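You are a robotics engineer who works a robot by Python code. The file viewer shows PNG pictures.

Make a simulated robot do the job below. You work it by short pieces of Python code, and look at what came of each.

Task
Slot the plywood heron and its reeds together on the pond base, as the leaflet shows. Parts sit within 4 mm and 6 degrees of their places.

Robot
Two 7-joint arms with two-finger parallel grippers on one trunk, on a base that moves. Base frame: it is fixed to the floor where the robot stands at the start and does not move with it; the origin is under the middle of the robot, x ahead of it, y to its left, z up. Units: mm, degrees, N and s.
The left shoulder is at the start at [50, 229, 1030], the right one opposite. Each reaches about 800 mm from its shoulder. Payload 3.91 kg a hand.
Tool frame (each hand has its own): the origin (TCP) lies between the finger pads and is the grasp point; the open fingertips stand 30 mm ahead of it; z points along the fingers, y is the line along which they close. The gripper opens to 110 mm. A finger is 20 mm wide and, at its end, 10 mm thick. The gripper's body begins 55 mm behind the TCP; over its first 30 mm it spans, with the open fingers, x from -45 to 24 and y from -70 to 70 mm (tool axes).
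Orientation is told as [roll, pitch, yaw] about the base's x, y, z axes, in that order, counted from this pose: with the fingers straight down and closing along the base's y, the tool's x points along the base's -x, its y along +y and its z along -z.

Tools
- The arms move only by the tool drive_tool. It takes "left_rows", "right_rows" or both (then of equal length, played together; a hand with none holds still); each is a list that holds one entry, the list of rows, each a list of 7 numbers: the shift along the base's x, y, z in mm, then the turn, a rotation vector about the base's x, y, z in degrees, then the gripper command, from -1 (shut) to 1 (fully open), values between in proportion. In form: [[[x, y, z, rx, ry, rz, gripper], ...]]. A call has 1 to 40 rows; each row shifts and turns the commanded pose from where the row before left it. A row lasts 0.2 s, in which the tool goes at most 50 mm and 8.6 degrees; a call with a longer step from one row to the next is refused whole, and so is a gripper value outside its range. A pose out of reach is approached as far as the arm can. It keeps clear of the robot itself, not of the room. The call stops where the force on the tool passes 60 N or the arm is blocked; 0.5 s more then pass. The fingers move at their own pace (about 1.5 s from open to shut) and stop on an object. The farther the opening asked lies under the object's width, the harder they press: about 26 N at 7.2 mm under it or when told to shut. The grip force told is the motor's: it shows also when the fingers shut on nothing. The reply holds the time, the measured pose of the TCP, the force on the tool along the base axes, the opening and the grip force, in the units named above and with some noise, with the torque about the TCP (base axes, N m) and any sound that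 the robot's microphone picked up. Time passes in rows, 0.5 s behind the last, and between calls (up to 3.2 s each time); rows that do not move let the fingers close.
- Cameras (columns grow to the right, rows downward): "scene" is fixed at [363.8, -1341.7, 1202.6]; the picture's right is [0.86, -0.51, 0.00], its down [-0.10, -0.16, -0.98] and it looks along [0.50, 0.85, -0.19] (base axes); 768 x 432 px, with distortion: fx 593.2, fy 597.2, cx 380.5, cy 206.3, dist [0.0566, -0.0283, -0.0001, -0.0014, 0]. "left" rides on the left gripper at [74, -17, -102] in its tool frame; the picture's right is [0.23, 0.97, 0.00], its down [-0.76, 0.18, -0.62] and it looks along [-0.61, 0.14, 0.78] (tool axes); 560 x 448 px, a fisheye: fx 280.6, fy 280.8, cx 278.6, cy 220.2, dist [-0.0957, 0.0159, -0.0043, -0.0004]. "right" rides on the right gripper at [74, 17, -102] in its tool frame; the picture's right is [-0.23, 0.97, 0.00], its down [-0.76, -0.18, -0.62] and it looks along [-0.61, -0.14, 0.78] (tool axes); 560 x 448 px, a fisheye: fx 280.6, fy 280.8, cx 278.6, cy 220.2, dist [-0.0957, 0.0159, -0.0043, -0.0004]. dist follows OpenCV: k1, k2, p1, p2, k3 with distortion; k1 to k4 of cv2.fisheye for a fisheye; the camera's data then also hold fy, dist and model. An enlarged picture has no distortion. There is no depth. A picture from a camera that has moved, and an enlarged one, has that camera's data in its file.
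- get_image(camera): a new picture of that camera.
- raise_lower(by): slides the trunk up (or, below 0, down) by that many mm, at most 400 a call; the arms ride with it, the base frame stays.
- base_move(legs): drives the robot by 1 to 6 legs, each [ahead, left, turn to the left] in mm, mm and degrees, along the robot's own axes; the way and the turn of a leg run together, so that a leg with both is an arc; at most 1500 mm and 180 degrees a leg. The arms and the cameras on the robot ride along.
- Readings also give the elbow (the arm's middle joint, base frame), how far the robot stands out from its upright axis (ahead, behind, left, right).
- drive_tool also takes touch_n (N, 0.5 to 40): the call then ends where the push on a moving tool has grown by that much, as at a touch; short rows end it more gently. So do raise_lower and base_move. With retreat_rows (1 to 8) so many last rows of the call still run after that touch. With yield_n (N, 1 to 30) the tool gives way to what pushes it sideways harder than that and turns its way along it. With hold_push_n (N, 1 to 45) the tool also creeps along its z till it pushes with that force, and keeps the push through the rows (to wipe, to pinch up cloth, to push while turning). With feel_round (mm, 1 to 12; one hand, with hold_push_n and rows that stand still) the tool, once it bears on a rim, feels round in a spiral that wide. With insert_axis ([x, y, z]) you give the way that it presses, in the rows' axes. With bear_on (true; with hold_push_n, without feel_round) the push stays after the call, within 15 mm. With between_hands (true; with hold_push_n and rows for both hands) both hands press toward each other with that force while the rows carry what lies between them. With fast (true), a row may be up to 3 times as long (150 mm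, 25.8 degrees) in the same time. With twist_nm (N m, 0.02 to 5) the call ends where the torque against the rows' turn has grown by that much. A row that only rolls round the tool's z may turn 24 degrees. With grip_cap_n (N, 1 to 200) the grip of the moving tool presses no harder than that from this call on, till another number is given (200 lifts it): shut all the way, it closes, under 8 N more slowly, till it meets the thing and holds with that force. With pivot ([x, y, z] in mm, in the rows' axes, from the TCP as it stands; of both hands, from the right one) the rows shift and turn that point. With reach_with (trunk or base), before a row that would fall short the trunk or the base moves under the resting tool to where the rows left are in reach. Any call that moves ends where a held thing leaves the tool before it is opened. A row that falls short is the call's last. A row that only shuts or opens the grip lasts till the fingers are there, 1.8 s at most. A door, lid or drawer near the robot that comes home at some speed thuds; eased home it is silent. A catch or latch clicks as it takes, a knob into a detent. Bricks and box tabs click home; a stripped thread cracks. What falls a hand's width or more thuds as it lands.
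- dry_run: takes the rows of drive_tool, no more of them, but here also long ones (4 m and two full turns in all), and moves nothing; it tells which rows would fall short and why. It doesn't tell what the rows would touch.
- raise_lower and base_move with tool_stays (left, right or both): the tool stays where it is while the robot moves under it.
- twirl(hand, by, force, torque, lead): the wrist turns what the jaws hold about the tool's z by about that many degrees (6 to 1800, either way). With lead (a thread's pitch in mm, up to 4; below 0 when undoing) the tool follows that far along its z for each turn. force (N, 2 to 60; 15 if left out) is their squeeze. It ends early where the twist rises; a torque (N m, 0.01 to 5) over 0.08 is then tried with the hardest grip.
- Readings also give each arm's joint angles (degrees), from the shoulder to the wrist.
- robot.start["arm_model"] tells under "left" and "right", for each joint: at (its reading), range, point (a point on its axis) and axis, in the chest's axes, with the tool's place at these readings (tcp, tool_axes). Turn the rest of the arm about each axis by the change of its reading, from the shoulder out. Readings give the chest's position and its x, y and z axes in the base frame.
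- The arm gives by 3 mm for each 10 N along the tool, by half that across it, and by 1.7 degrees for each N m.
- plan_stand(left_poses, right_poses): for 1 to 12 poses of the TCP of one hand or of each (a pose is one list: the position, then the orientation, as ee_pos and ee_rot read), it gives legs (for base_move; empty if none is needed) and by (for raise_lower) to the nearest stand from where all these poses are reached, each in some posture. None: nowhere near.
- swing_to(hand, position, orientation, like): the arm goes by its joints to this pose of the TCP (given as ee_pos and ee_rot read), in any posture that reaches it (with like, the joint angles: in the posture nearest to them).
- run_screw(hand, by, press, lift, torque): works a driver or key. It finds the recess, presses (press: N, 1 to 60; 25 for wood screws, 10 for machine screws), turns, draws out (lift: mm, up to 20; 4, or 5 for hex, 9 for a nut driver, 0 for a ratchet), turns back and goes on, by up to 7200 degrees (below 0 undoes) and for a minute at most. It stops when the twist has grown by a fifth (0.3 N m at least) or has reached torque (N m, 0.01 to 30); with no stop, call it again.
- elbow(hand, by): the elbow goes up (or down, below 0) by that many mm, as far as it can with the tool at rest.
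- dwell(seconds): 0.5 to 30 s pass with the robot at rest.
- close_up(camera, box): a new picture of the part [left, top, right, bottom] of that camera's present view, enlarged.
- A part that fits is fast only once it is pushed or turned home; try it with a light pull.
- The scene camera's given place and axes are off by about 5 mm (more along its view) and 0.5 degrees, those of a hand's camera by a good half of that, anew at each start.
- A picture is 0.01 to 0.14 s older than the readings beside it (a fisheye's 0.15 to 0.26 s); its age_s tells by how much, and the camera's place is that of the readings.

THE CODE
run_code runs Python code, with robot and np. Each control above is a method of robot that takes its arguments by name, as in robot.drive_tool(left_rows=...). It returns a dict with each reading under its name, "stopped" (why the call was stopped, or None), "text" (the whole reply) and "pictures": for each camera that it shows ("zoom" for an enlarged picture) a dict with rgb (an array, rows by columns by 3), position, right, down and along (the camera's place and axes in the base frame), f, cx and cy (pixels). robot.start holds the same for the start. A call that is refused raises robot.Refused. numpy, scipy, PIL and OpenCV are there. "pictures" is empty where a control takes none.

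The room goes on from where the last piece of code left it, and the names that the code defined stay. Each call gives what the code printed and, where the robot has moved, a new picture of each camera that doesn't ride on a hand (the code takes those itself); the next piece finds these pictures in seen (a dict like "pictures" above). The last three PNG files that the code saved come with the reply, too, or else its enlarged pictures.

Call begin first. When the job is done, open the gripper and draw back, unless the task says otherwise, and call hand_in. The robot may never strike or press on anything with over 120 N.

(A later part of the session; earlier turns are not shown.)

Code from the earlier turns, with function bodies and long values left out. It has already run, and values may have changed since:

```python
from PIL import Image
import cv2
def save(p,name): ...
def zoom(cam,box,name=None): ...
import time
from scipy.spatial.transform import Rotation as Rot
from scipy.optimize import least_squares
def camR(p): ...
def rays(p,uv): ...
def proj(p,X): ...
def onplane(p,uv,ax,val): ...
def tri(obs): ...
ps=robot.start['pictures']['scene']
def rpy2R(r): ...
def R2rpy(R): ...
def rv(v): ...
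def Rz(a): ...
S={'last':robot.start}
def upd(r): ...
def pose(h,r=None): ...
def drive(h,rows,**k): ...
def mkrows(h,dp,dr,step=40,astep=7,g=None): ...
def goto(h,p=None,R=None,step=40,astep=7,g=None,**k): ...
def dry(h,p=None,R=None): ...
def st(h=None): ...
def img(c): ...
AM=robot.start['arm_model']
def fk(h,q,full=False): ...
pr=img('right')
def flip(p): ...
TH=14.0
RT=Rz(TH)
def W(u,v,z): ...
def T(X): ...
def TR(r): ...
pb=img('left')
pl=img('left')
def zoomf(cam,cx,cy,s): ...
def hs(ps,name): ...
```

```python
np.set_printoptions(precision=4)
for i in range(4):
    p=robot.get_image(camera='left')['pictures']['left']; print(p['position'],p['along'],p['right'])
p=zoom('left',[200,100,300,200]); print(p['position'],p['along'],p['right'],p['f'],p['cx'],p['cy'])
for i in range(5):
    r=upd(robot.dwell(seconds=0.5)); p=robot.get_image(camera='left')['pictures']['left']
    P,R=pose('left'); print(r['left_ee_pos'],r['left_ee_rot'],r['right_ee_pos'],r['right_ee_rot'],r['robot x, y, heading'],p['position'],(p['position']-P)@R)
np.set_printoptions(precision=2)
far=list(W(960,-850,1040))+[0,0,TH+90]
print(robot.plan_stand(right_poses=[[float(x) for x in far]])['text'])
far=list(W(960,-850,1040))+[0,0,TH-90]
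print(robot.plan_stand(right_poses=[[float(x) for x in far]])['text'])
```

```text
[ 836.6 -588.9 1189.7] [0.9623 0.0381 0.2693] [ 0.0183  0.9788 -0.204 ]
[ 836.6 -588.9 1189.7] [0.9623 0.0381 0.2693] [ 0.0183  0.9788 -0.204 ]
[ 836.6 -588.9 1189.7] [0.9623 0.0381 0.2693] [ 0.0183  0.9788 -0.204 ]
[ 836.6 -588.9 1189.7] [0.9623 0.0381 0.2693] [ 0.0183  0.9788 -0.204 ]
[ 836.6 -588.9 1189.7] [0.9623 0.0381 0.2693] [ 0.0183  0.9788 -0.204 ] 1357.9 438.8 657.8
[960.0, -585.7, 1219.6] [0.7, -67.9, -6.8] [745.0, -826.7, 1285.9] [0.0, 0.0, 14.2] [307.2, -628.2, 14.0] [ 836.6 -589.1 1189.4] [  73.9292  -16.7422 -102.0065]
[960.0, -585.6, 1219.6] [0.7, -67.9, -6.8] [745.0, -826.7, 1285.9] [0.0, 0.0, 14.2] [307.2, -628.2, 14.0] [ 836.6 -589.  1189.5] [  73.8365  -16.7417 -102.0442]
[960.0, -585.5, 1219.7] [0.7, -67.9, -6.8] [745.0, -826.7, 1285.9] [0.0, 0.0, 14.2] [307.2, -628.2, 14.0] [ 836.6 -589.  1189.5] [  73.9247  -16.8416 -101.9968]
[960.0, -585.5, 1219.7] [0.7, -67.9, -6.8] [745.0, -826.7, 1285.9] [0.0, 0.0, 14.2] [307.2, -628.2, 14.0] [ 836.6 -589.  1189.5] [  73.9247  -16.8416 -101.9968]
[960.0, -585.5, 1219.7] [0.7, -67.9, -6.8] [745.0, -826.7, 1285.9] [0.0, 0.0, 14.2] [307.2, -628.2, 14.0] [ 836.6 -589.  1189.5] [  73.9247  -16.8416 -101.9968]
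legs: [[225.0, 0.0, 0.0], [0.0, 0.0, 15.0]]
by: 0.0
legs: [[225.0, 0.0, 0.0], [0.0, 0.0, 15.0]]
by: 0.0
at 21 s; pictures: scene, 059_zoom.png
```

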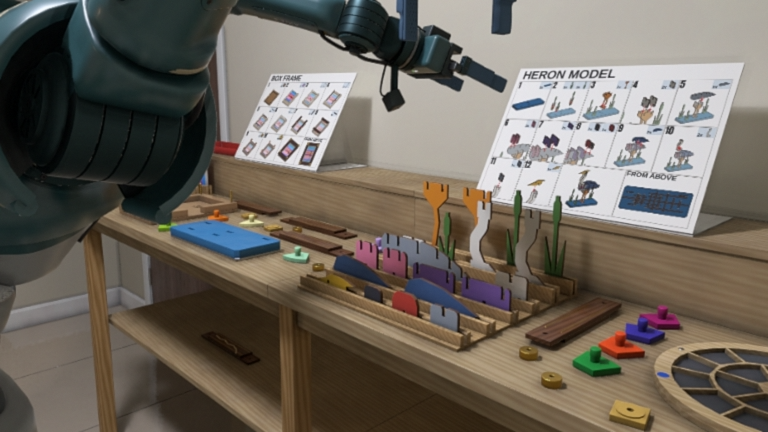

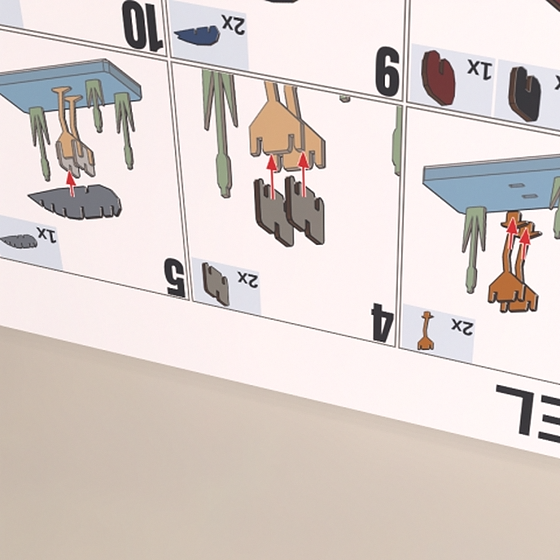

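```python
im=cv2.resize(pb['rgb'][0:150,180:380],None,fx=4,fy=4,interpolation=cv2.INTER_CUBIC); Image.fromarray((255*(im/255.)**0.6).astype('uint8')).save('a.png')
c=T([307.2,-628.2,0]); print(c)
for z in (60,120):
    print(T(onplane(pb,[(199,104),(226,119),(236,118),(280,128),(289,129),(316,125)],2,z))-c)
# table legs at the floor, from the first pictures
print(T(onplane(ps,[(112,431),(305,431)],2,400)))
```

```text
[ 146.1  -683.86    0.  ]
[[  43.95 -281.29   60.  ]
 [ 100.56 -134.29   60.  ]
 [  87.77  -89.66   60.  ]
 [  95.99  119.06   60.  ]
 [  91.37  160.81   60.  ]
 [  39.7   283.04   60.  ]]
[[  63.79 -266.84  120.  ]
 [ 117.67 -126.92  120.  ]
 [ 105.5   -84.45  120.  ]
 [ 113.32  114.21  120.  ]
 [ 108.92  153.95  120.  ]
 [  59.74  270.29  120.  ]]
[[ 495.17   10.36  400.  ]
 [ 821.1  -320.49  400.  ]]
at 21 s; pictures: a.png
```

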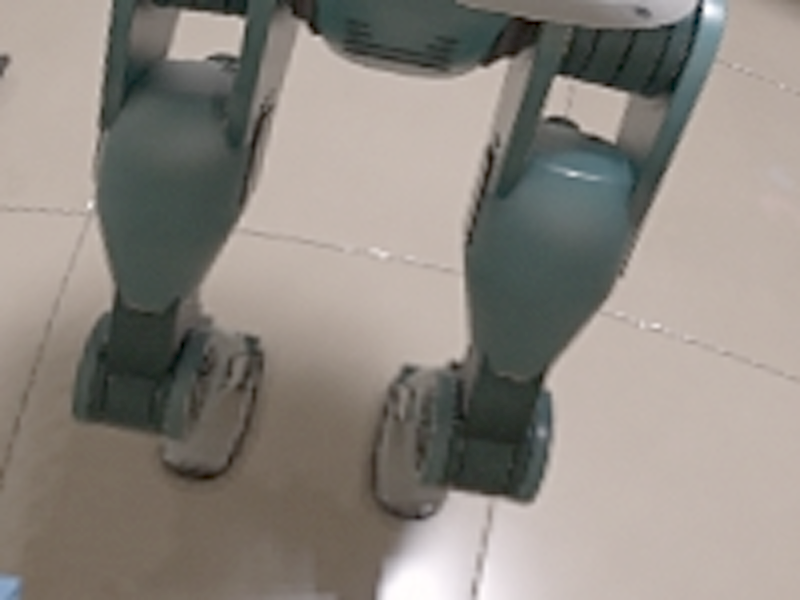

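```python
def chest(r=None):
    r=r or S['last']; return np.array(r['chest position'],float), np.array(r['chest axes'],float).T
def ik(h,P,R,q0,ch=None,wq=0.02):
    c,C=ch or chest(); Pl=C.T@(np.array(P)-c); Rl=C.T@R
    rg=np.array(AM[h]['range']); mid=rg.mean(1); half=(rg[:,1]-rg[:,0])/2
    def f(q):
        p,r=fk(h,q); return np.r_[p-Pl,5*np.degrees(Rot.from_matrix(r@Rl.T).as_rotvec()),wq*(q-q0)*0.1,0.6*((q-mid)/half)**4]
    s=least_squares(f,np.clip(q0,rg[:,0]+1,rg[:,1]-1),bounds=(rg[:,0],rg[:,1]))
    el=C@fk(h,s.x,True)[2][3]+c
    return s.x,np.linalg.norm(s.fun[:6]),np.min(np.minimum(s.x-rg[:,0],rg[:,1]-s.x)),el
def ikall(h,P,R,ch=None,n=12,seed=0):
    rs=np.random.RandomState(seed); rg=np.array(AM[h]['range']); out=[]
    for i in range(n):
        q,e,m,el=ik(h,P,R,rs.uniform(rg[:,0],rg[:,1]),ch,wq=0)
        if e<1 and not any(np.abs(q-o[0]).max()<10 for o in out): out.append((q,m,el))
    return sorted(out,key=lambda o:-o[1])
def stand(u,v,d,z): return W(u,v,z),Rz(TH+d)
CAMP={'left':np.array([74,-17,-102.]),'right':np.array([74,17,-102.])}
def lookpose(h,C,X,roll=0,off=14):
    # tool pose with its camera at C; X is seen 'off' degrees from the tool z toward the fingers
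    d=np.array(X,float)-C; d/=np.linalg.norm(d)
    y=np.cross([0,0,1],d); y/=np.linalg.norm(y); x=np.cross(y,d)
    R=rv(d*roll)@np.array([x,y,d]).T
    a=CAMP[h]/np.hypot(*CAMP[h][:2]); axis=np.array([-a[1],a[0],0])
    R=R@rv(axis*off)
    return np.array(C)-R@CAMP[h],R
print(tri([(ps,(621,176)),(pl,(559-311,447-387))]), T(tri([(ps,(621,176)),(pl,(559-311,447-387))])[0]))
for nm,P,yaw,ch in [('far',W(960,-800,1050),90,stand(300,-560,30,1250)),('near',W(660,-700,920),90,stand(230,-350,0,1200)),('base',W(720,-190,1000),94,stand(230,-100,4,1250)),('cross',W(720,-190,1100),4,stand(230,-100,4,1250)),('cross184',W(720,-190,1100),184,stand(230,-100,4,1250)),('head',W(720,-130,1280),94,stand(230,-100,4,1280))]:
    print(nm)
    for q,m,el in ikall('right',P,TR([0,0,yaw]),ch): print('  ',q.round(),round(m),T(el).round())
```

```text
(array([1244.47, -668.11, 1063.69]), [5.3, 5.3]) [1045.87 -949.33 1063.69]
far
   [ 90.  75. -92.  75.  90. -88. -59.] 27 [ 693. -937. 1249.]
   [100.   2. 105.  75.  76.  78.  45.] 25 [ 737. -607. 1299.]
   [  99.    2.  104.   76. -103.  -79. -135.] 25 [ 737. -606. 1295.]
   [-43. 122.  12.  76. -55.  64. 113.] 23 [ 701. -893. 1360.]
near
   [ 76.  68. -89. 104. -98.  79. 126.] 36 [ 411. -859. 1168.]
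   [ 75.  68. -89. 104.  82. -80. -54.] 35 [ 411. -859. 1167.]
   [ 45. -23.  49. 104. 129. 113.  33.] 0 [ 495. -473. 1003.]
   [  43.  -21.   47.  104.  -49. -115. -146.] 0 [ 491. -479.  995.]
base
   [ 88.  32. -99.  93.  88. -81. -28.] 34 [ 580. -451. 1240.]
   [  90.   31. -100.   93.  -91.   80.  152.] 20 [ 580. -450. 1244.]
cross
   [ 105.   31. -103.   94.  -78.   84. -120.] 31 [ 572. -451. 1316.]
   [ 104.   31. -102.   94.  102.  -85.   60.] 30 [ 573. -451. 1312.]
cross184
   [ 105.   31. -104.   94.  -77.   84.   60.] 31 [ 572. -450. 1319.]
   [ 103.   32. -101.   94.  101.  -85. -120.] 30 [ 573. -451. 1310.]
head
   [ 128.   15. -114.   76.  -52.   89.  143.] 26 [ 543. -373. 1462.]
   [ 122.   18. -103.   76.  120.  -95.  -33.] 20 [ 559. -381. 1435.]
at 21 s; pictures: none, as the robot has not moved
```

```python
def robot_uv():
    x,y,hd=S['last']['robot x, y, heading']; t=T([x,y,0]); return t[0],t[1],hd-TH
def drive_to(u,v,d,**k):
    # straight shift first or turn first so that each leg is pure
    assert u<=307
    x,y,hd=S['last']['robot x, y, heading']; tgt=W(u,v,0)
    dl=Rz(-hd)@(tgt-[x,y,0]); dth=TH+d-hd
    legs=[]
    if np.hypot(*dl[:2])>3: legs.append([float(dl[0]),float(dl[1]),0.])
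    if abs(dth)>0.5: legs.append([0.,0.,float(dth)])
    if not legs: return
    r=upd(robot.base_move(legs=legs,**k))
    if r['stopped']: print('BASE STOP',r['stopped'])
    return r
goto('left',W(680,-720,1240),TR([0,-68,-20]))
drive_to(270,-720,0); print(robot_uv())
upd(robot.raise_lower(by=60)); st()
LC=W(1068,-905,1110)
views=[((760,-900,1200),0),((760,-780,1220),35),((790,-720,1250),65),((780,-820,1300),-30),((770,-930,1260),-60),((850,-760,1230),0),((740,-850,1180),20),((860,-880,1330),-10),((800,-1000,1230),-30)]
for C,roll in views:
    P,R=lookpose('left',W(*C),LC,roll); q,e,m,el=ik('left',P,R,np.array(S['last']['left_joint angles']))
    print(T(P).round(),R2rpy(R).round(),q.round(),round(e,1),round(m), dry('left',P,R)[:80])
```

```text
(np.float64(275.0263180568562), np.float64(-714.0450786722705), 0.0)
left [962.3, -539.0, 1298.4] [-0.3, -68.0, -5.9] F [-1.2, -0.3, -0.6] T [-0.01, -0.04, 0.01] w 110.1 0.1 q [140.4, 13.5, -120.7, 105.9, -123.5, 45.2, -80.7] elb [614.5, -293.0, 1464.7]
right [873.6, -831.7, 1343.9] [0.0, 0.0, 14.1] F [0.2, -0.3, 0.3] T [0.0, 0.02, 0.03] w 110.2 0.0 q [-12.6, 136.3, 38.0, 93.9, -42.7, 101.2, -149.9] elb [655.0, -1025.3, 1461.7]
t 25.3 robot [438.9, -631.8, 14.4] out [584.0, 295.0, 347.0, 509.0] chest [438.7, -632.3, 1238.3]
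[ 886. -891. 1213.] [ -2. -60.  12.] [ 107.  -18. -101.   54. -127.   67.  -99.] 0.0 5 every row is in reach
[ 870. -844. 1226.] [ 45. -43. -58.] [ 116.   -2. -108.   76. -119.   56. -137.] 0.0 21 every row is in reach
[ 868. -819. 1232.] [ 58. -16. -87.] [ 127.   -0. -121.   82. -111.   40. -167.] 0.0 5 every row is in reach
[ 903. -821. 1268.] [-34. -36.  34.] [ 110.    1.  -92.   60.  -98.   58. -106.] 0.0 24 every row is in reach
[ 877. -874. 1220.] [-58. -19.  82.] [ 109.  -10. -101.   66. -126.   64.  -33.] 0.0 13 every row is in reach
[ 961. -821. 1225.] [ -3. -52. -20.] [ 101.   -3.  -90.   43.  -92.   47. -166.] 0.0 6 every row is in reach
[ 862. -877. 1203.] [ 36. -57. -34.] [ 110.  -11. -106.   71. -131.   67. -109.] 0.0 12 every row is in reach
[ 975. -875. 1276.] [-11. -29.  18.] [ 109.  -23.  -90.   15.  -90.   69. -139.] 69.1 0 left hand would fall short: row 5, 6 (row 5: joint 2 at its end (1 is at the sho
[ 904. -928. 1217.] [-42. -43.  75.] [ 101.  -23.  -90.   45. -136.   76.  -66.] 46.0 0 left hand would fall short: row 7, 8 (row 7: joint 2 at its end (1 is at the sho
at 25 s; pictures: scene
```

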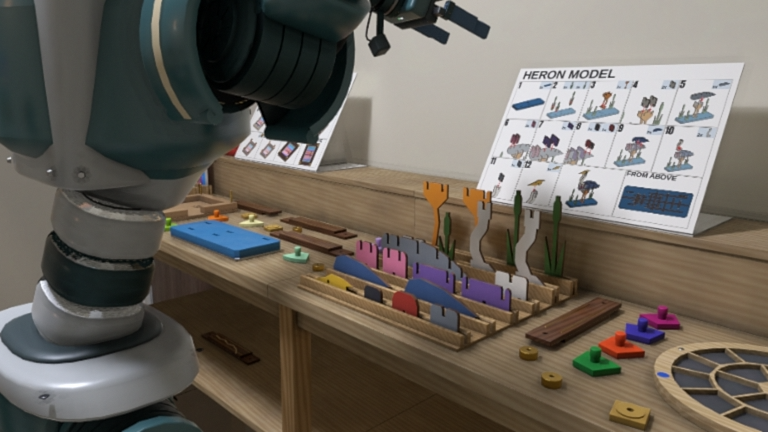

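```python
def zoomat(cam,X,s,p=None):
    p=p or robot.get_image(camera=cam)['pictures'][cam]
    H,Wd=p['rgb'].shape[:2]; x,y=proj(p,X)[0]
    sy=s*9/16 if cam=='scene' else s
    x=np.clip(x,s/2,Wd-s/2); y=np.clip(y,sy/2,H-sy/2)
    z=zoom(cam,[round(x-s/2),round(y-sy/2),round(x+s/2),round(y+sy/2)]); z['cam']=cam
    return z
def settle(t=0.5): return upd(robot.dwell(seconds=t))
CAL={'left':[],'right':[]}
for C,roll in views[:7]:
    P,R=lookpose('left',W(*C),LC,roll)
    d=dry('left',P,R)
    if not d.startswith('every'): print(C,d); continue
    goto('left',P,R); settle(1.0)
    CAL['left'].append(zoomat('left',LC,150))
st('left')
Image.fromarray(np.vstack([np.hstack([cv2.resize(CAL['left'][min(i*4+j,len(CAL['left'])-1)]['rgb'],(280,280)) for j in range(4)]) for i in range(2)])).save('a.png')
```

```text
left [1049.5, -642.4, 1202.7] [36.2, -57.6, -34.2] F [-0.2, -1.6, 0.2] T [0.03, -0.01, 0.0] w 110.1 0.2 q [119.4, -15.5, -118.9, 70.2, -119.9, 57.6, -102.0] elb [706.9, -429.1, 1373.7]
t 46.9 robot [438.8, -631.8, 14.4] out [639.0, 295.0, 295.0, 509.0] chest [438.1, -632.2, 1238.9]
at 47 s; pictures: scene, a.png
```

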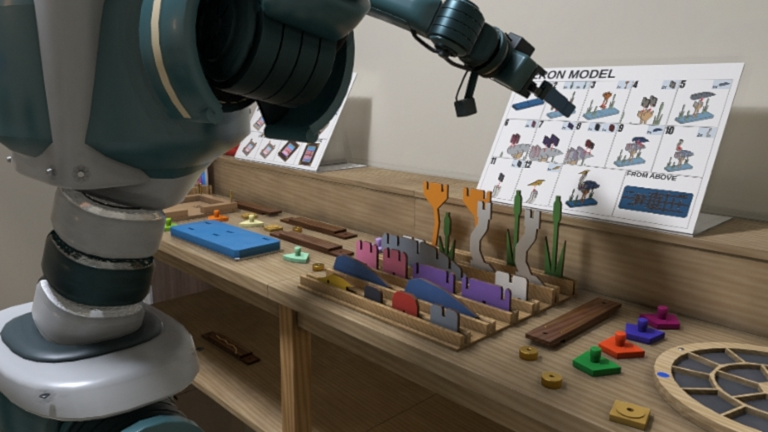

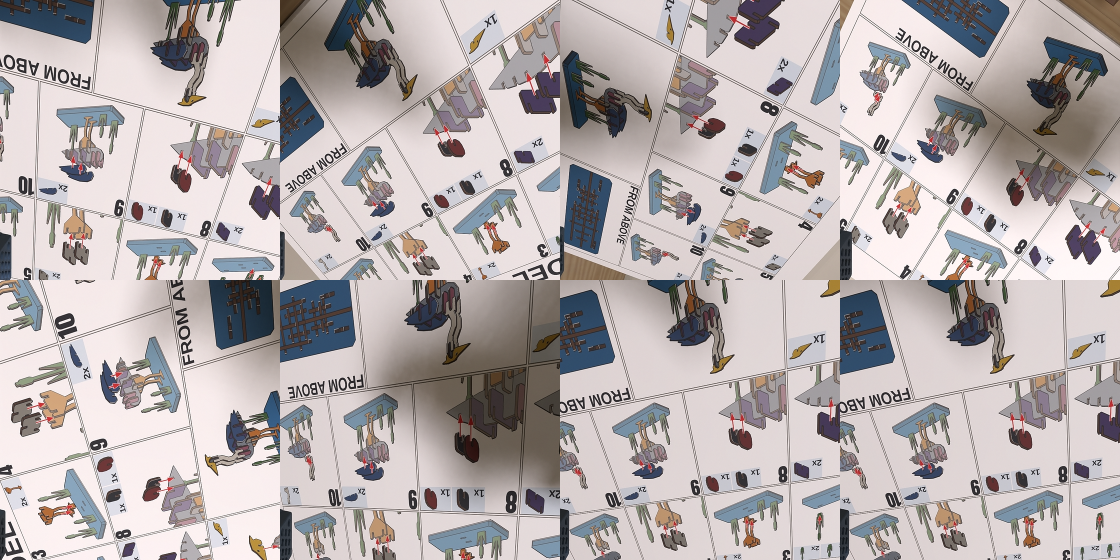

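```python
sift=cv2.SIFT_create(3000)
def feats(p):
    if 'kp' not in p:
        k,d=sift.detectAndCompute(cv2.cvtColor(p['rgb'],cv2.COLOR_RGB2GRAY),None); p['kp']=np.array([x.pt for x in k])-0.25; p['de']=d
    return p['kp'],p['de']
def match(a,b,th=1.0):
    ka,da=feats(a); kb,db=feats(b)
    m=[x for x,y in cv2.BFMatcher().knnMatch(da,db,k=2) if x.distance<0.75*y.distance]
    if len(m)<12: return None
    A=ka[[x.queryIdx for x in m]]; B=kb[[x.trainIdx for x in m]]
    H,inl=cv2.findHomography(A,B,cv2.RANSAC,th)
    if H is None or inl.sum()<15: return None
    inl=inl.ravel()>0; A,B=A[inl],B[inl]
    idx=np.random.RandomState(0).permutation(len(A))[:60]
    return A[idx],B[idx]
def corr(p,x):
    q=dict(p); R=camR(p); U,_,Vt=np.linalg.svd(R); R=U@Vt
    q['position']=p['position']+R@x[:3]; R=R@rv(x[3:6]); q['right'],q['down'],q['along']=R.T
    return q
def hitpl(p,uv,n,d0):
    d=rays(p,uv); t=(d0-p['position']@n)/(d@n); return p['position']+d*t[:,None]
def fitcal(pics,cams,verbose=True):
    pairs=[(i,j,match(pics[i],pics[j])) for i in range(len(pics)) for j in range(i)]
    pairs=[p for p in pairs if p[2] is not None]
    def res(x,per=False):
        n=RT@np.array([1,x[0],x[1]]); n/=np.linalg.norm(n); d0=n@LC+x[2]
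        cp=[corr(p,x[3+6*cams.index(p['cam']):9+6*cams.index(p['cam'])]) for p in pics]
        rr=[(hitpl(cp[i],A,n,d0)-hitpl(cp[j],B,n,d0)) for i,j,(A,B) in pairs]
        if per: return rr
        return np.r_[np.concatenate(rr).ravel(), (x[3:].reshape(-1,6)/[3,3,3,.3,.3,.3]).ravel()*0.5]
    x0=np.r_[0,-0.4,0,np.zeros(6*len(cams))]
    s=least_squares(res,x0,loss='soft_l1',f_scale=0.5)
    print('rms',np.sqrt(np.mean(s.fun**2)),'x',s.x.round(3))
    if verbose:
        for (i,j,(A,B)),r in zip(pairs,res(s.x,True)): print(i,j,len(A),T(r.mean(0)).round(2),r.std(0).round(2))
    return s.x
xc=fitcal(CAL['left'],['left'])
goto('left',W(700,-620,1280),TR([0,-50,-20])); goto('left',W(620,-430,1280),TR([0,-45,0])); st()
```

```text
rms 1.0447711789174985 x [-0.03 -0.57  7.11  3.18 -5.29 -5.39 -0.93 -1.09  1.02]
1 0 60 [-0.13 -1.68 -0.14] [0.17 0.17 0.3 ]
2 0 60 [-1.07  0.54 -1.91] [0.14 0.22 0.25]
2 1 60 [-0.96  2.22 -1.78] [0.18 0.15 0.31]
3 0 60 [-0.75 -0.   -1.32] [0.22 0.32 0.48]
3 1 60 [-0.64  1.77 -1.2 ] [0.15 0.49 0.3 ]
3 2 60 [ 0.3  -0.54  0.56] [0.12 0.4  0.26]
4 0 60 [-1.1  -1.33 -1.86] [0.14 0.22 0.24]
4 1 60 [-0.96  0.31 -1.69] [0.23 0.28 0.45]
4 2 60 [-0.04 -2.02  0.02] [0.13 0.23 0.25]
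4 3 60 [-0.31 -1.32 -0.48] [0.19 0.4  0.44]
5 0 60 [-0.78 -0.69 -1.34] [0.33 0.21 0.6 ]
5 1 60 [-0.59  1.06 -1.09] [0.21 0.27 0.42]
5 2 60 [ 0.37 -1.19  0.71] [0.29 0.3  0.56]
5 3 60 [ 0.03 -0.8   0.09] [0.26 0.29 0.37]
5 4 60 [0.1  0.62 0.15] [0.33 0.34 0.65]
6 0 60 [-1.   -0.14 -1.74] [0.07 0.16 0.1 ]
6 1 60 [-0.83  1.54 -1.53] [0.23 0.18 0.36]
6 2 60 [ 0.08 -0.74  0.18] [0.21 0.18 0.32]
6 3 60 [-0.27 -0.22 -0.45] [0.25 0.31 0.49]
6 4 60 [0.17 1.15 0.24] [0.13 0.23 0.21]
6 5 60 [-0.27  0.56 -0.5 ] [0.41 0.18 0.72]
left [707.5, -266.7, 1280.8] [-0.6, -45.0, 13.9] F [0.1, -0.1, 0.1] T [-0.02, 0.05, 0.04] w 110.1 0.2 q [153.2, 81.4, -107.2, 139.1, -87.2, 87.9, -122.8] elb [390.6, -94.8, 1294.9]
right [873.6, -832.8, 1345.3] [0.0, 0.0, 14.1] F [-0.4, 0.0, -0.4] T [-0.02, -0.03, 0.0] w 110.2 0.0 q [-12.6, 136.4, 38.0, 93.8, -42.6, 101.2, -150.0] elb [655.5, -1023.3, 1462.2]
t 50.7 robot [438.8, -631.8, 14.4] out [422.0, 295.0, 596.0, 508.0] chest [437.2, -632.9, 1238.5]
at 51 s; pictures: scene
```

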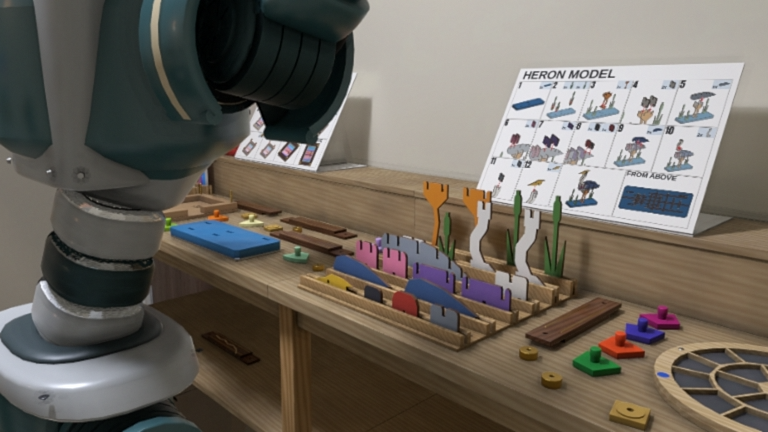

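```python
drive_to(130,-690,0); print(robot_uv())
P=W(540,-900,1270); R=TR([0,0,45])
sol=ikall('right',P,R)
for q,m,el in sol: print(q.round(),m,T(el))
q=[s[0] for s in sol if s[0][2]<-50 and s[0][5]<0][0]
r=upd(robot.swing_to(hand='right',position=[float(x) for x in P],orientation=[0,0,TH+45],like=[float(x) for x in q])); print(r['stopped']); st()
pr=img('right'); save(pr,'a.png')
```

```text
(np.float64(126.38379396545454), np.float64(-687.702716748231), 0.1999999999999993)
[ 134.   45. -107.  100.  123. -100.    8.] 14.802887720637429 [  350.25 -1124.24  1396.11]
[ 128.   46.  -98.  100.  -61.  104. -169.] 2.635000842967173 [  363.17 -1127.93  1375.45]
Traceback (most recent call last):
  File "code21", line 7, in <module>
    r=upd(robot.swing_to(hand='right',position=[float(x) for x in P],orientation=[0,0,TH+45],like=[float(x) for x in q])); print(r['stopped']); st()
          ~~~~~~~~~~~~~~^^^^^^^^^^^^^^^^^^^^^^^^^^^^^^^^^^^^^^^^^^^^^^^^^^^^^^^^^^^^^^^^^^^^^^^^^^^^^^^^^^^^^^^^^^^^^^^^
Refused: it found no way there; nothing moved
at 53 s; pictures: scene
```

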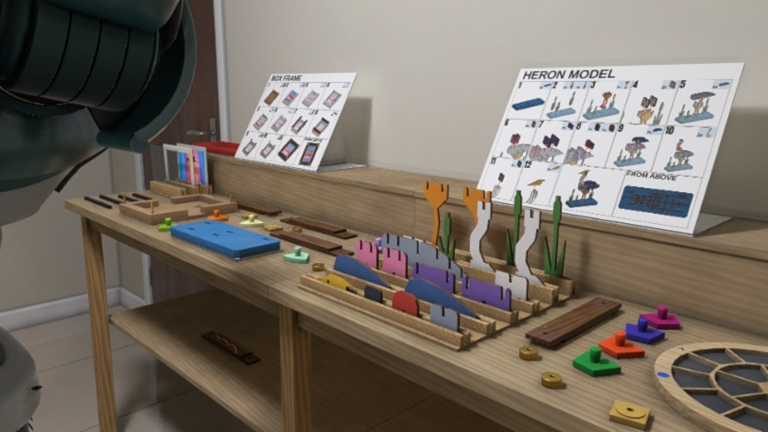

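```python
def fkw(h,q):
    c,C=chest(); P,R,pts,_=fk(h,q,True); return C@P+c,C@R,pts@C.T+c
q0=np.array(S['last']['right_joint angles'])
wps=[q0,np.array([-12,115,30,94,-43,60,-100.]),np.array([0,95,10,94,-10,15,-60.]),np.array([50,85,-40,94,40,-10,-30.]),np.array([100,70,-85,94,85,-40,-10.]),np.array([115,45,-100,98,108,-85,5.])]
for a,b in zip(wps,wps[1:]):
    for t in (0.5,1):
        P,R,pts=fkw('right',a+(b-a)*t); print(T(P).round(),T(R[:,2]).round(2),'elbow',T(pts[3]).round(),'wrist',T(pts[5]).round())
print(T(ps['position']))
```

```text
[  563. -1005.  1328.] [ 0.28  0.31 -0.91] elbow [  237. -1163.  1420.] wrist [  510. -1064.  1500.]
[  616. -1037.  1323.] [ 0.56  0.49 -0.67] elbow [  227. -1194.  1372.] wrist [  510. -1129.  1450.]
[  648. -1077.  1347.] [ 0.78  0.58 -0.24] elbow [  209. -1215.  1323.] wrist [  500. -1187.  1392.]
[  675. -1157.  1338.] [0.94 0.33 0.09] elbow [  201. -1226.  1269.] wrist [  497. -1220.  1321.]
[  682. -1204.  1329.] [0.98 0.11 0.18] elbow [  201. -1228.  1242.] wrist [  497. -1226.  1294.]
[  706. -1207.  1289.] [1.   0.   0.06] elbow [  221. -1225.  1224.] wrist [  517. -1207.  1277.]
[  738. -1140.  1260.] [ 0.98  0.09 -0.17] elbow [  265. -1216.  1225.] wrist [  552. -1157.  1292.]
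[  739. -1045.  1255.] [ 0.86  0.28 -0.43] elbow [  303. -1202.  1262.] wrist [  575. -1098.  1336.]
[ 694. -931. 1207.] [ 0.52  0.35 -0.78] elbow [  356. -1168.  1293.] wrist [ 595. -997. 1355.]
[ 612. -871. 1181.] [ 0.12  0.14 -0.98] elbow [  393. -1123.  1334.] wrist [ 590. -898. 1368.]
[   28.41 -1389.86  1202.6 ]
at 53 s; pictures: none, as the robot has not moved
```

```python
def swingq(h,q):
    P,R,_=fkw(h,q)
    r=upd(robot.swing_to(hand=h,position=[float(x) for x in P],orientation=[float(x) for x in R2rpy(R)],like=[float(x) for x in q]))
    print(r['stopped'],r[h+'_joint angles']); return r
for q in wps[1:]:
    swingq('right',q)
st()
```

```text
None [-12.4, 115.2, 30.0, 93.6, -42.3, 60.1, -100.5]
None [-0.3, 117.0, -11.1, 94.2, 65.6, 27.1, -117.8]
None [-11.6, 108.7, 1.6, 94.0, 125.3, 15.5, -93.5]
None [91.8, 69.8, -75.8, 94.1, 83.1, -41.9, -10.7]
None [111.3, 45.6, -95.4, 98.4, 105.5, -87.1, 5.7]
left [560.4, -272.1, 1281.7] [-0.4, -44.7, 13.9] F [0.7, -0.4, 0.1] T [0.02, 0.02, 0.0] w 110.1 0.0 q [151.3, 82.1, -106.3, 140.2, -88.4, 87.7, -122.4] elb [245.4, -99.2, 1298.1]
right [804.6, -697.2, 1186.1] [0.3, -10.6, 61.5] F [-0.2, 0.4, -0.1] T [-0.01, 0.0, 0.02] w 110.2 0.0 q [111.3, 45.6, -95.4, 98.4, 105.5, -87.1, 5.7] elb [654.3, -999.6, 1327.7]
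t 65.2 robot [288.8, -636.7, 14.2] out [541.0, 295.0, 596.0, 501.0] chest [291.6, -636.3, 1245.3]
at 65 s; pictures: scene
```

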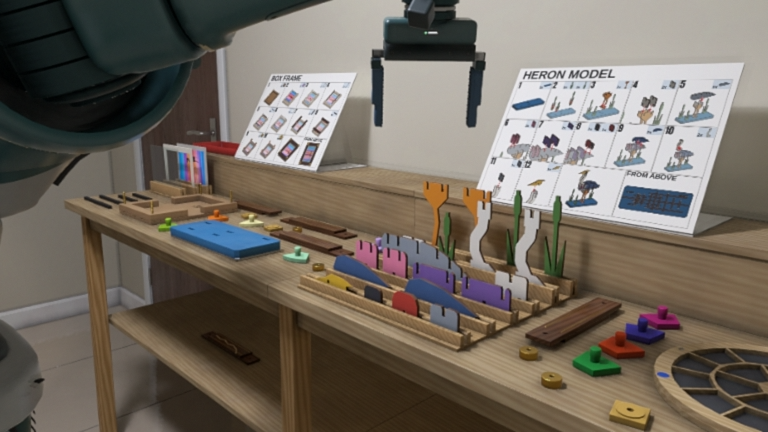

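```python
def grip(h,w,n=1,**k):
    g=float(np.clip(w/55.-1,-1,1)); return drive(h,[[0,0,0,0,0,0,g]]*n,**k)
def gw(w): return float(np.clip(w/55.-1,-1,1))
P,_=pose('right'); d=P-ps['position']; yaw=np.degrees(np.arctan2(d[1],d[0])); print(yaw)
goto('right',[P[0],P[1],1190],rpy2R([0,0,yaw])); grip('right',30); settle(); st('right')
P,R=pose('right')
zf=zoomat('scene',P+[0,0,40],200)
def ortho(p,O,ex,ey,xr,yr,s=5):
    # picture laid flat on the plane O + x*ex + y*ey (y up)
    xs=np.arange(xr[0],xr[1],1/s); ys=np.arange(yr[1],yr[0],-1/s)
    X,Y=np.meshgrid(xs,ys); Pw=np.array(O)+X.reshape(-1,1)*np.array(ex)+Y.reshape(-1,1)*np.array(ey)
    uv=proj(p,Pw).astype('float32').reshape(len(ys),len(xs),2)
    return cv2.remap(p['rgb'],uv[...,0],uv[...,1],cv2.INTER_CUBIC)
def grid(im,xr,yr,s,step=10,gamma=1.0,alpha=0.3):
    im=(255*(im/255.)**gamma).astype('uint8'); ov=im.copy()
    for x in np.arange(np.ceil(xr[0]/step)*step,xr[1],step): cv2.line(ov,(int(round((x-xr[0])*s)),0),(int(round((x-xr[0])*s)),im.shape[0]),(0,255,255),1)
    for y in np.arange(np.ceil(yr[0]/step)*step,yr[1],step): cv2.line(ov,(0,int(round((yr[1]-y)*s))),(im.shape[1],int(round((yr[1]-y)*s))),(0,255,255),1)
    im=cv2.addWeighted(ov,alpha,im,1-alpha,0)
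    def tx(t,o):
        cv2.putText(im,t,o,0,0.36,(0,0,0),3,cv2.LINE_AA); cv2.putText(im,t,o,0,0.36,(255,255,0),1,cv2.LINE_AA)
    for x in np.arange(np.ceil(xr[0]/step)*step,xr[1],step): tx('%d'%x,(int((x-xr[0])*s)-10,10))
    for y in np.arange(np.ceil(yr[0]/step)*step,yr[1],step): tx('%d'%y,(1,int((yr[1]-y)*s)+4))
    return im
def og(p,O,ex,ey,xr,yr,s=5,step=10,gamma=1.0,alpha=0.3): return grid(ortho(p,O,ex,ey,xr,yr,s),xr,yr,s,step,gamma,alpha)
Image.fromarray(og(zf,P,-R[:,1],-R[:,2],(-90,90),(-45,110),5,gamma=0.7)).save('a.png')
hs([img('right'),zoom('right',[180,100,380,260])['rgb'][:448]],'b.png')
```

```text
55.63017358512821
right [803.6, -697.8, 1190.7] [0.2, 0.2, 55.3] F [0.3, -0.3, -0.8] T [0.01, 0.02, 0.0] w 29.9 0.0 q [112.7, 38.7, -97.7, 91.1, 108.0, -96.5, 11.0] elb [669.6, -962.8, 1342.1]
t 67.7 robot [288.8, -636.7, 14.2] out [538.0, 295.0, 596.0, 473.0] chest [291.6, -636.2, 1245.3]
at 68 s; pictures: scene, a.png, b.png
```

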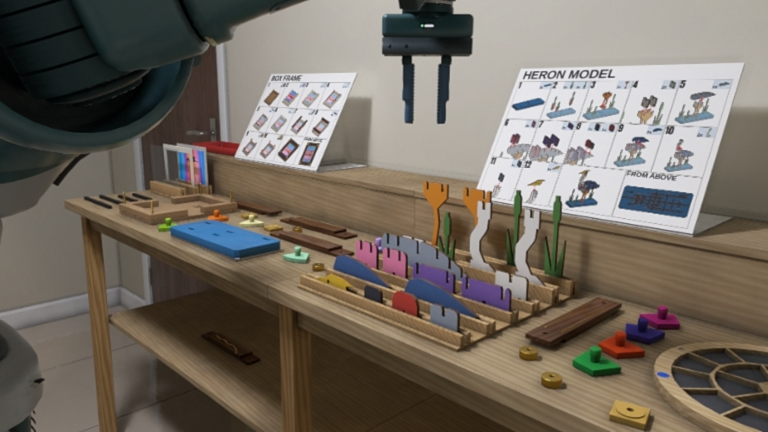

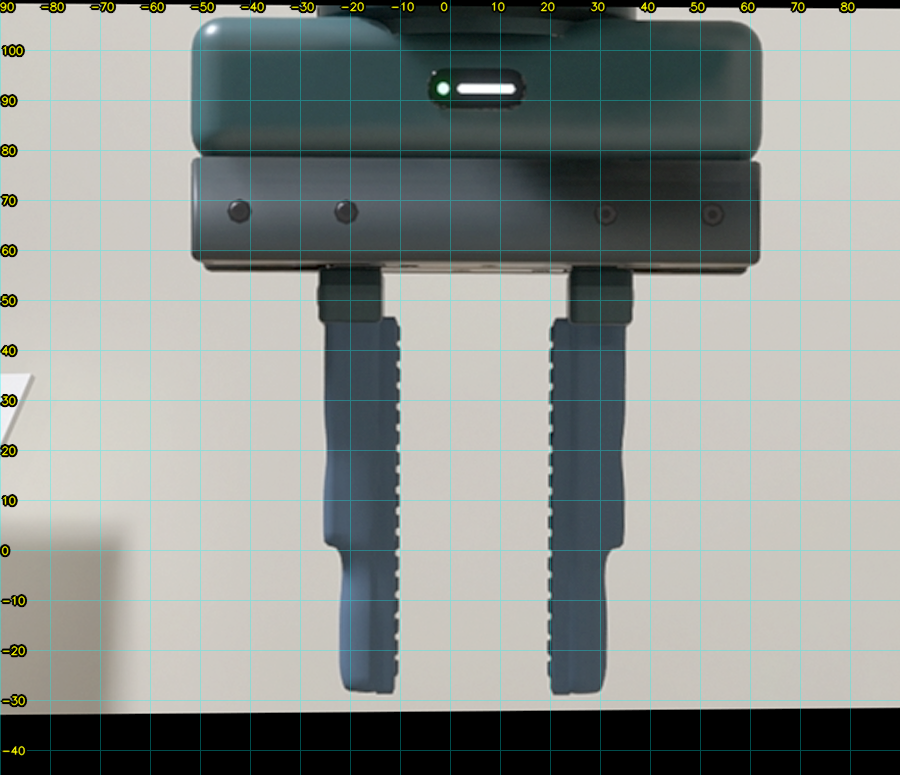

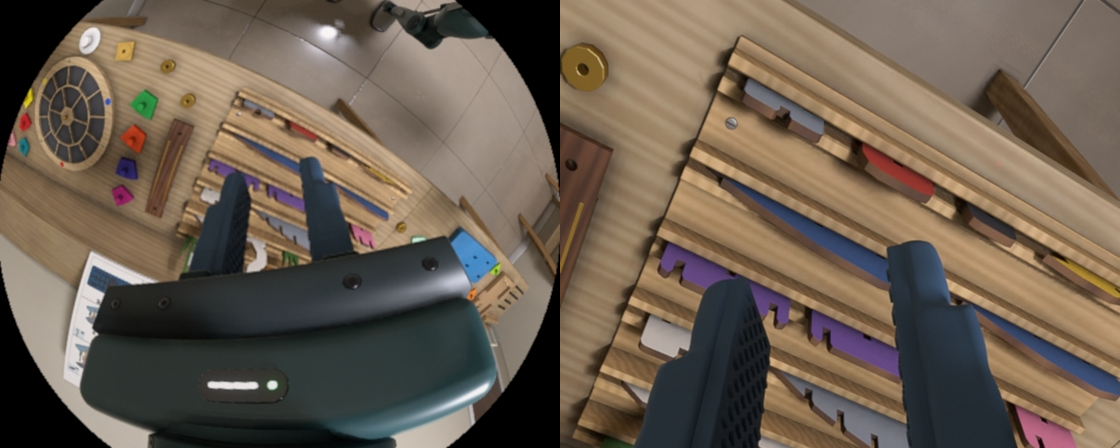

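```python
grip('right',110)
goto('right',W(600,-900,1280),TR([0,-30,10]))
drive_to(270,-620,0); print(robot_uv())
viewsR=[((760,-900,1210),0),((760,-900,1260),35),((790,-850,1280),70),((780,-950,1300),-30),((770,-980,1270),-65),((800,-1040,1260),-95),((850,-1020,1230),-20),((850,-860,1330),-10),((780,-760,1250),-40),((740,-950,1190),15),((820,-780,1260),10)]
for C,roll in viewsR:
    P,R=lookpose('right',W(*C),LC,roll)
    d=dry('right',P,R)
    if not d.startswith('every'): print(C,d[:100]); continue
    goto('right',P,R); settle(1.0)
    CAL['right'].append(zoomat('right',LC,150))
st('right')
n=len(CAL['right'])
Image.fromarray(np.vstack([np.hstack([cv2.resize(CAL['right'][min(i*6+j,n-1)]['rgb'],(180,180)) for j in range(6)]) for i in range(2)])).save('a.png')
```

```text
(np.float64(272.85874129769553), np.float64(-623.1198257939136), -0.09999999999999964)
right [1101.4, -607.1, 1245.4] [15.9, -47.0, -26.7] F [0.9, -0.1, 0.2] T [0.01, 0.01, 0.04] w 109.9 0.1 q [119.3, 33.1, -111.1, 82.8, 68.3, -70.3, 87.4] elb [787.6, -842.5, 1366.1]
t 105.7 robot [416.0, -538.2, 13.9] out [706.0, 295.0, 595.0, 455.0] chest [415.4, -538.3, 1240.4]
at 106 s; pictures: scene, a.png
```

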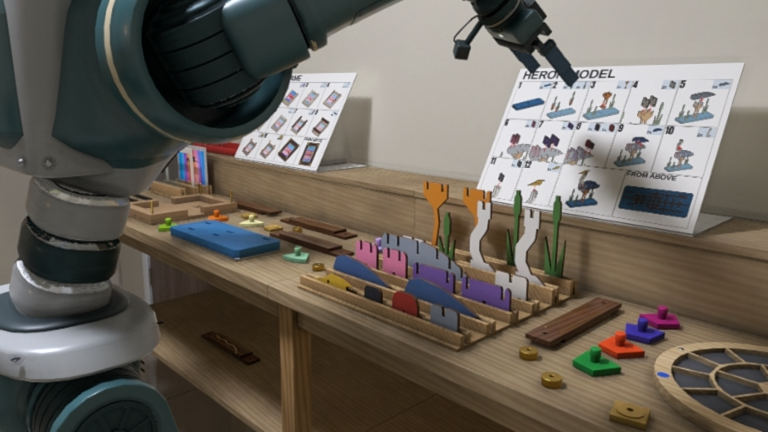

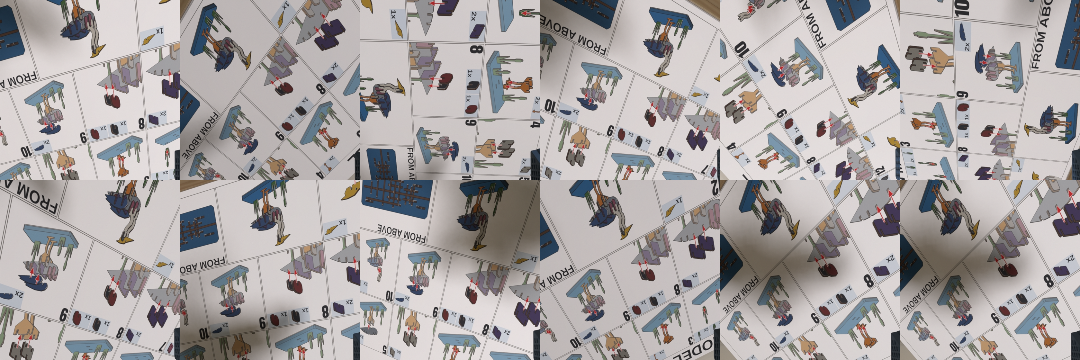

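```python
goto('right',W(720,-850,1260),TR([0,-20,10]))
zs=zoom('scene',[490,70,730,225]); zs['cam']='scene'
def fitBA(pics,cams,sp=0.8,sr=0.12):
    pairs=[(i,j,match(pics[i],pics[j])) for i in range(len(pics)) for j in range(i)]
    pairs=[(i,j,(m[0][:25],m[1][:25])) for i,j,m in pairs if m is not None]
    nc=len(cams); n=len(pics)
    loc=[(i,j,rays(pics[i],A)@camR(pics[i]),B) for i,j,(A,B) in pairs]
    pri=np.array([[5,5,8,.5,.5,.5] if c=='scene' else [3,3,3,.3,.3,.3] for c in cams])
    def res(x):
        nn=RT@np.array([1,x[0],x[1]]); nn/=np.linalg.norm(nn); d0=nn@LC+x[2]
        he=x[3:3+6*nc].reshape(-1,6); pv=x[3+6*nc:].reshape(-1,6)
        cp=[corr(p,he[cams.index(p['cam'])]+(0 if p['cam']=='scene' else pv[k])) for k,p in enumerate(pics)]
        rr=[]
        for i,j,dl,B in loc:
            d=dl@camR(cp[i]).T; t=(d0-cp[i]['position']@nn)/(d@nn); X=cp[i]['position']+d*t[:,None]
            rr.append((proj(cp[j],X)-B).ravel()/1.0)
        return np.r_[np.concatenate(rr),(he/pri).ravel(),(pv/[sp,sp,sp,sr,sr,sr]).ravel()]
    x0=np.r_[0,-0.5,0,np.zeros(6*nc+6*n)]
    s=least_squares(res,x0,x_scale='jac',max_nfev=12)
    sd=np.sqrt(np.diag(np.linalg.inv(s.jac.T@s.jac)))
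    print(len(pairs),'rms',np.sqrt(np.mean(s.fun**2)),s.x[:3]); print(s.x[3:3+6*nc].reshape(-1,6)); print('sd',sd[3:3+6*nc].reshape(-1,6)); print(s.x[3+6*nc:].reshape(-1,6))
    return s.x
t0=time.time(); xb=fitBA(CAL['left']+CAL['right']+[zs],['left','right','scene']); print(time.time()-t0)
```

```text
171 rms 0.32586845724696306 [-0.01 -0.58  7.02]
[[-0.52 -0.05 -3.51 -0.01 -0.17  0.21]
 [ 2.09 -2.23 -0.56 -0.06  0.23 -0.08]
 [-2.86 -2.95  5.46 -0.36  0.18 -0.24]]
sd [[0.44 0.75 1.28 0.06 0.08 0.08]
 [0.35 0.69 1.25 0.05 0.07 0.08]
 [2.04 1.37 4.38 0.07 0.07 0.07]]
[[-0.21 -0.94 -1.07  0.09 -0.02  0.07]
 [ 0.35 -0.42 -0.36  0.06 -0.07  0.06]
 [ 0.23  0.86  1.02 -0.16  0.01  0.02]
 [-0.24 -0.04 -0.37 -0.   -0.05 -0.05]
 [-0.07  0.65 -0.13  0.02  0.05 -0.09]
 [ 0.27 -0.38  0.33  0.04  0.03  0.03]
 [-0.37  0.27  0.33 -0.06  0.01 -0.01]
 [ 0.17  0.08 -0.93  0.06 -0.01  0.07]
 [-0.99 -0.08 -0.69  0.05 -0.06 -0.02]
 [ 0.31 -0.07 -0.35  0.05  0.05  0.05]
 [-0.13  0.03  0.35 -0.09  0.04 -0.06]
 [-0.34 -0.94  1.19  0.01  0.04  0.06]
 [ 0.39 -0.11 -0.12 -0.09  0.01 -0.02]
 [-0.18  0.51  0.26 -0.01 -0.11  0.  ]
 [ 0.21 -0.19 -0.15  0.11 -0.07 -0.03]
 [ 0.    0.79 -0.36  0.    0.01 -0.01]
 [ 0.12 -0.2   0.93 -0.07  0.07 -0.06]
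 [ 0.59  0.02 -0.16 -0.04  0.07  0.01]
 [ 0.    0.    0.    0.    0.    0.  ]]
7.183567523956299
at 108 s; pictures: scene, 202_zoom.png
```

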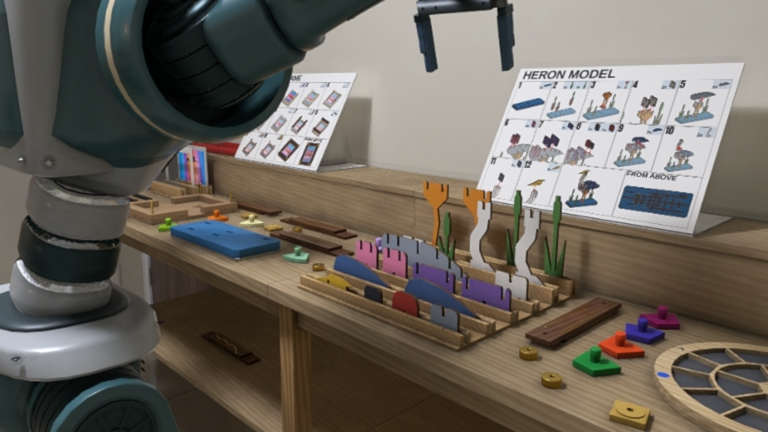

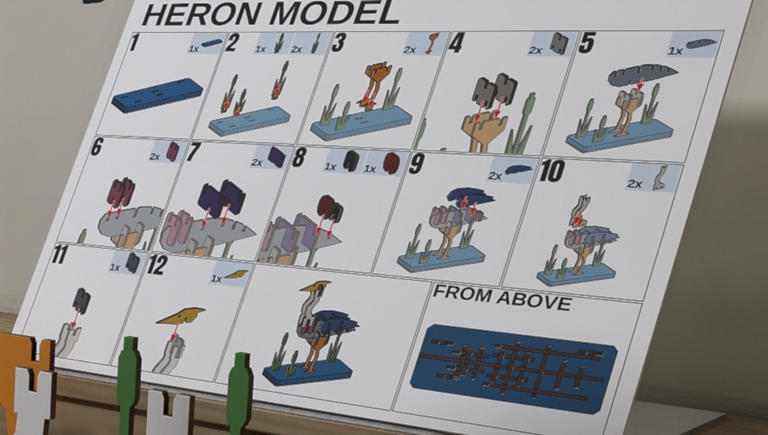

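```python
HE={c:xb[3+6*i:9+6*i].copy() for i,c in enumerate(['left','right','scene'])}
def img(c):
    p=corr(robot.get_image(camera=c)['pictures'][c],HE[c]); p['cam']=c; return p
def zoom(cam,box,name=None):
    p=robot.close_up(camera=cam,box=[int(b) for b in box])['pictures']['zoom']; p=corr(p,HE[cam]); p['cam']=cam
    if name: save(p,name)
    return p
def zoomat(cam,X,s,p=None):
    p=p or img(cam)
    H,Wd=p['rgb'].shape[:2]; x,y=proj(p,X)[0]
    sy=s*9/16 if cam=='scene' else s
    x=np.clip(x,s/2,Wd-s/2); y=np.clip(y,sy/2,H-sy/2)
    return zoom(cam,[round(x-s/2),round(y-sy/2),round(x+s/2),round(y+sy/2)])
def mosaic(cam,pts,s):
    p=img(cam); return [zoomat(cam,X,s,p) for X in pts]
def ortho(p,O,ex,ey,xr,yr,s=5):
    pl_=p if isinstance(p,list) else [p]
    xs=xr[0]+np.arange(int(round((xr[1]-xr[0])*s)))/s; ys=yr[1]-np.arange(int(round((yr[1]-yr[0])*s)))/s
    X,Y=np.meshgrid(xs,ys); Pw=np.array(O)+X.reshape(-1,1)*np.array(ex)+Y.reshape(-1,1)*np.array(ey)
    out=np.zeros((len(ys),len(xs),3),'uint8'); best=np.zeros((len(ys),len(xs)))
    for q in pl_:
        uv=proj(q,Pw).astype('float32').reshape(len(ys),len(xs),2); H,Wd=q['rgb'].shape[:2]
        m=np.minimum(np.minimum(uv[...,0],Wd-1-uv[...,0]),np.minimum(uv[...,1],H-1-uv[...,1]))
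        m=np.where(((Pw-q['position'])@q['along']).reshape(m.shape)>0,m,-1)
        im=cv2.remap(q['rgb'],uv[...,0],uv[...,1],cv2.INTER_CUBIC); k=m>best; out[k]=im[k]; best[k]=m[k]
    return out
EU,EV,EZ=RT[:,0],RT[:,1],np.array([0,0,1.])
P,R=lookpose('right',W(780,-745,1300),W(815,-745,880),0); print(T(P),R2rpy(R),dry('right',P,R))
goto('right',P,R); settle(1)
top1=mosaic('right',[W(u,v,880) for u in (720,810,900) for v in (-600,-745,-890)],110)
Image.fromarray(og(top1,W(0,0,878),-EV,EU,(530,960),(620,1020),2.5,20,0.8)).save('a.png')
```

```text
[ 837.33 -755.97 1187.03] [ 3.16  8.87 14.38] every row is in reach
at 110 s; pictures: scene, a.png
```

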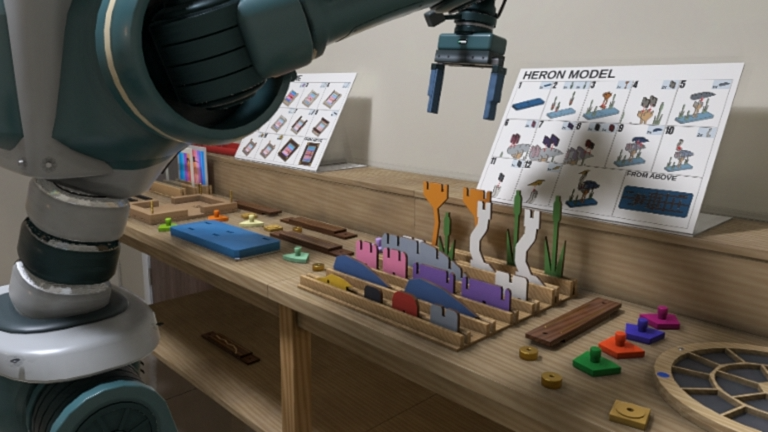

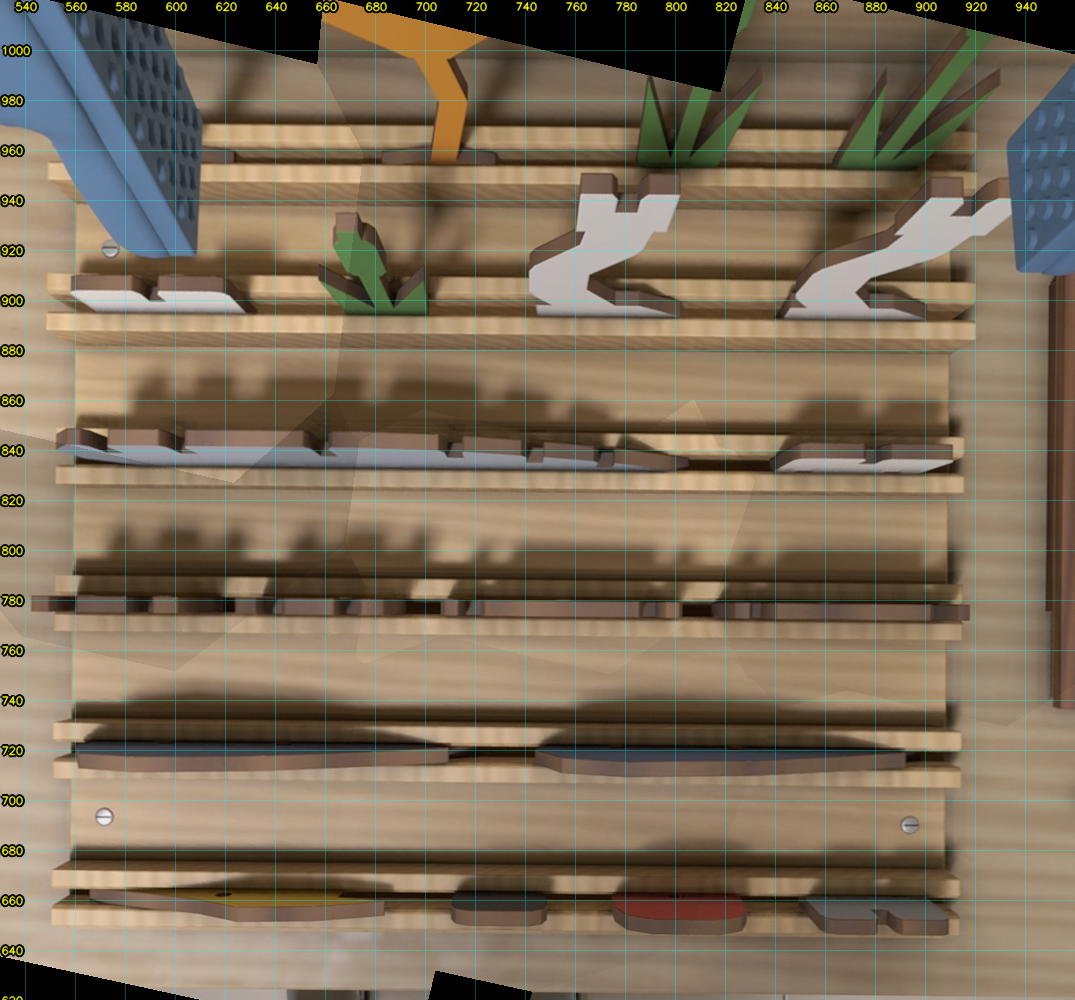

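```python
X3=W(778.4,-745,878)
TH=13.4; RT=Rz(TH); EU,EV=RT[:,0],RT[:,1]; print(T(X3))
ROW=[None]+[T(X3)[0]+58*(i-2) for i in range(6)]; print(ROW)
P,R=lookpose('right',W(560,-760,1100),W(830,-740,930),0); print(T(P),R2rpy(R),dry('right',P,R))
goto('right',P,R); settle(1); st('right')
fr1=mosaic('right',[W(u,v,z) for u,z in ((670,890),(780,900),(900,920),(950,1010)) for v in (-600,-690,-780,-870)],100)
def rowim(pics,k,zr,s=3.5,vr=(540,920)): return og(pics,W(ROW[k]-3,0,0),-EV,EZ,vr,zr,s,10,0.8,0.2)
Image.fromarray(np.vstack([rowim(fr1,3,(870,940)),rowim(fr1,2,(870,930)),rowim(fr1,1,(870,925))])).save('a.png')
Image.fromarray(np.vstack([rowim(fr1,5,(880,1060)),rowim(fr1,4,(870,950))])).save('b.png')
Image.fromarray(rowim(fr1,6,(880,1070))).save('c.png')
```

```text
[ 786.16 -736.81  878.  ]
[None, np.float64(670.1587990007179), np.float64(728.1587990007179), np.float64(786.1587990007179), np.float64(844.1587990007179), np.float64(902.1587990007179), np.float64(960.1587990007179)]
[ 685.24 -761.72 1078.04] [  2.74 -44.24  18.15] every row is in reach
right [841.5, -582.6, 1079.6] [2.8, -44.4, 18.1] F [1.0, -0.4, 0.2] T [-0.04, 0.02, -0.01] w 109.9 0.1 q [114.0, 47.4, -121.2, 143.1, 42.1, -70.8, 102.9] elb [773.0, -908.8, 1319.8]
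t 113.3 robot [416.0, -538.2, 13.9] out [437.0, 295.0, 595.0, 515.0] chest [416.8, -539.5, 1239.0]
at 113 s; pictures: scene, a.png, b.png, c.png
```

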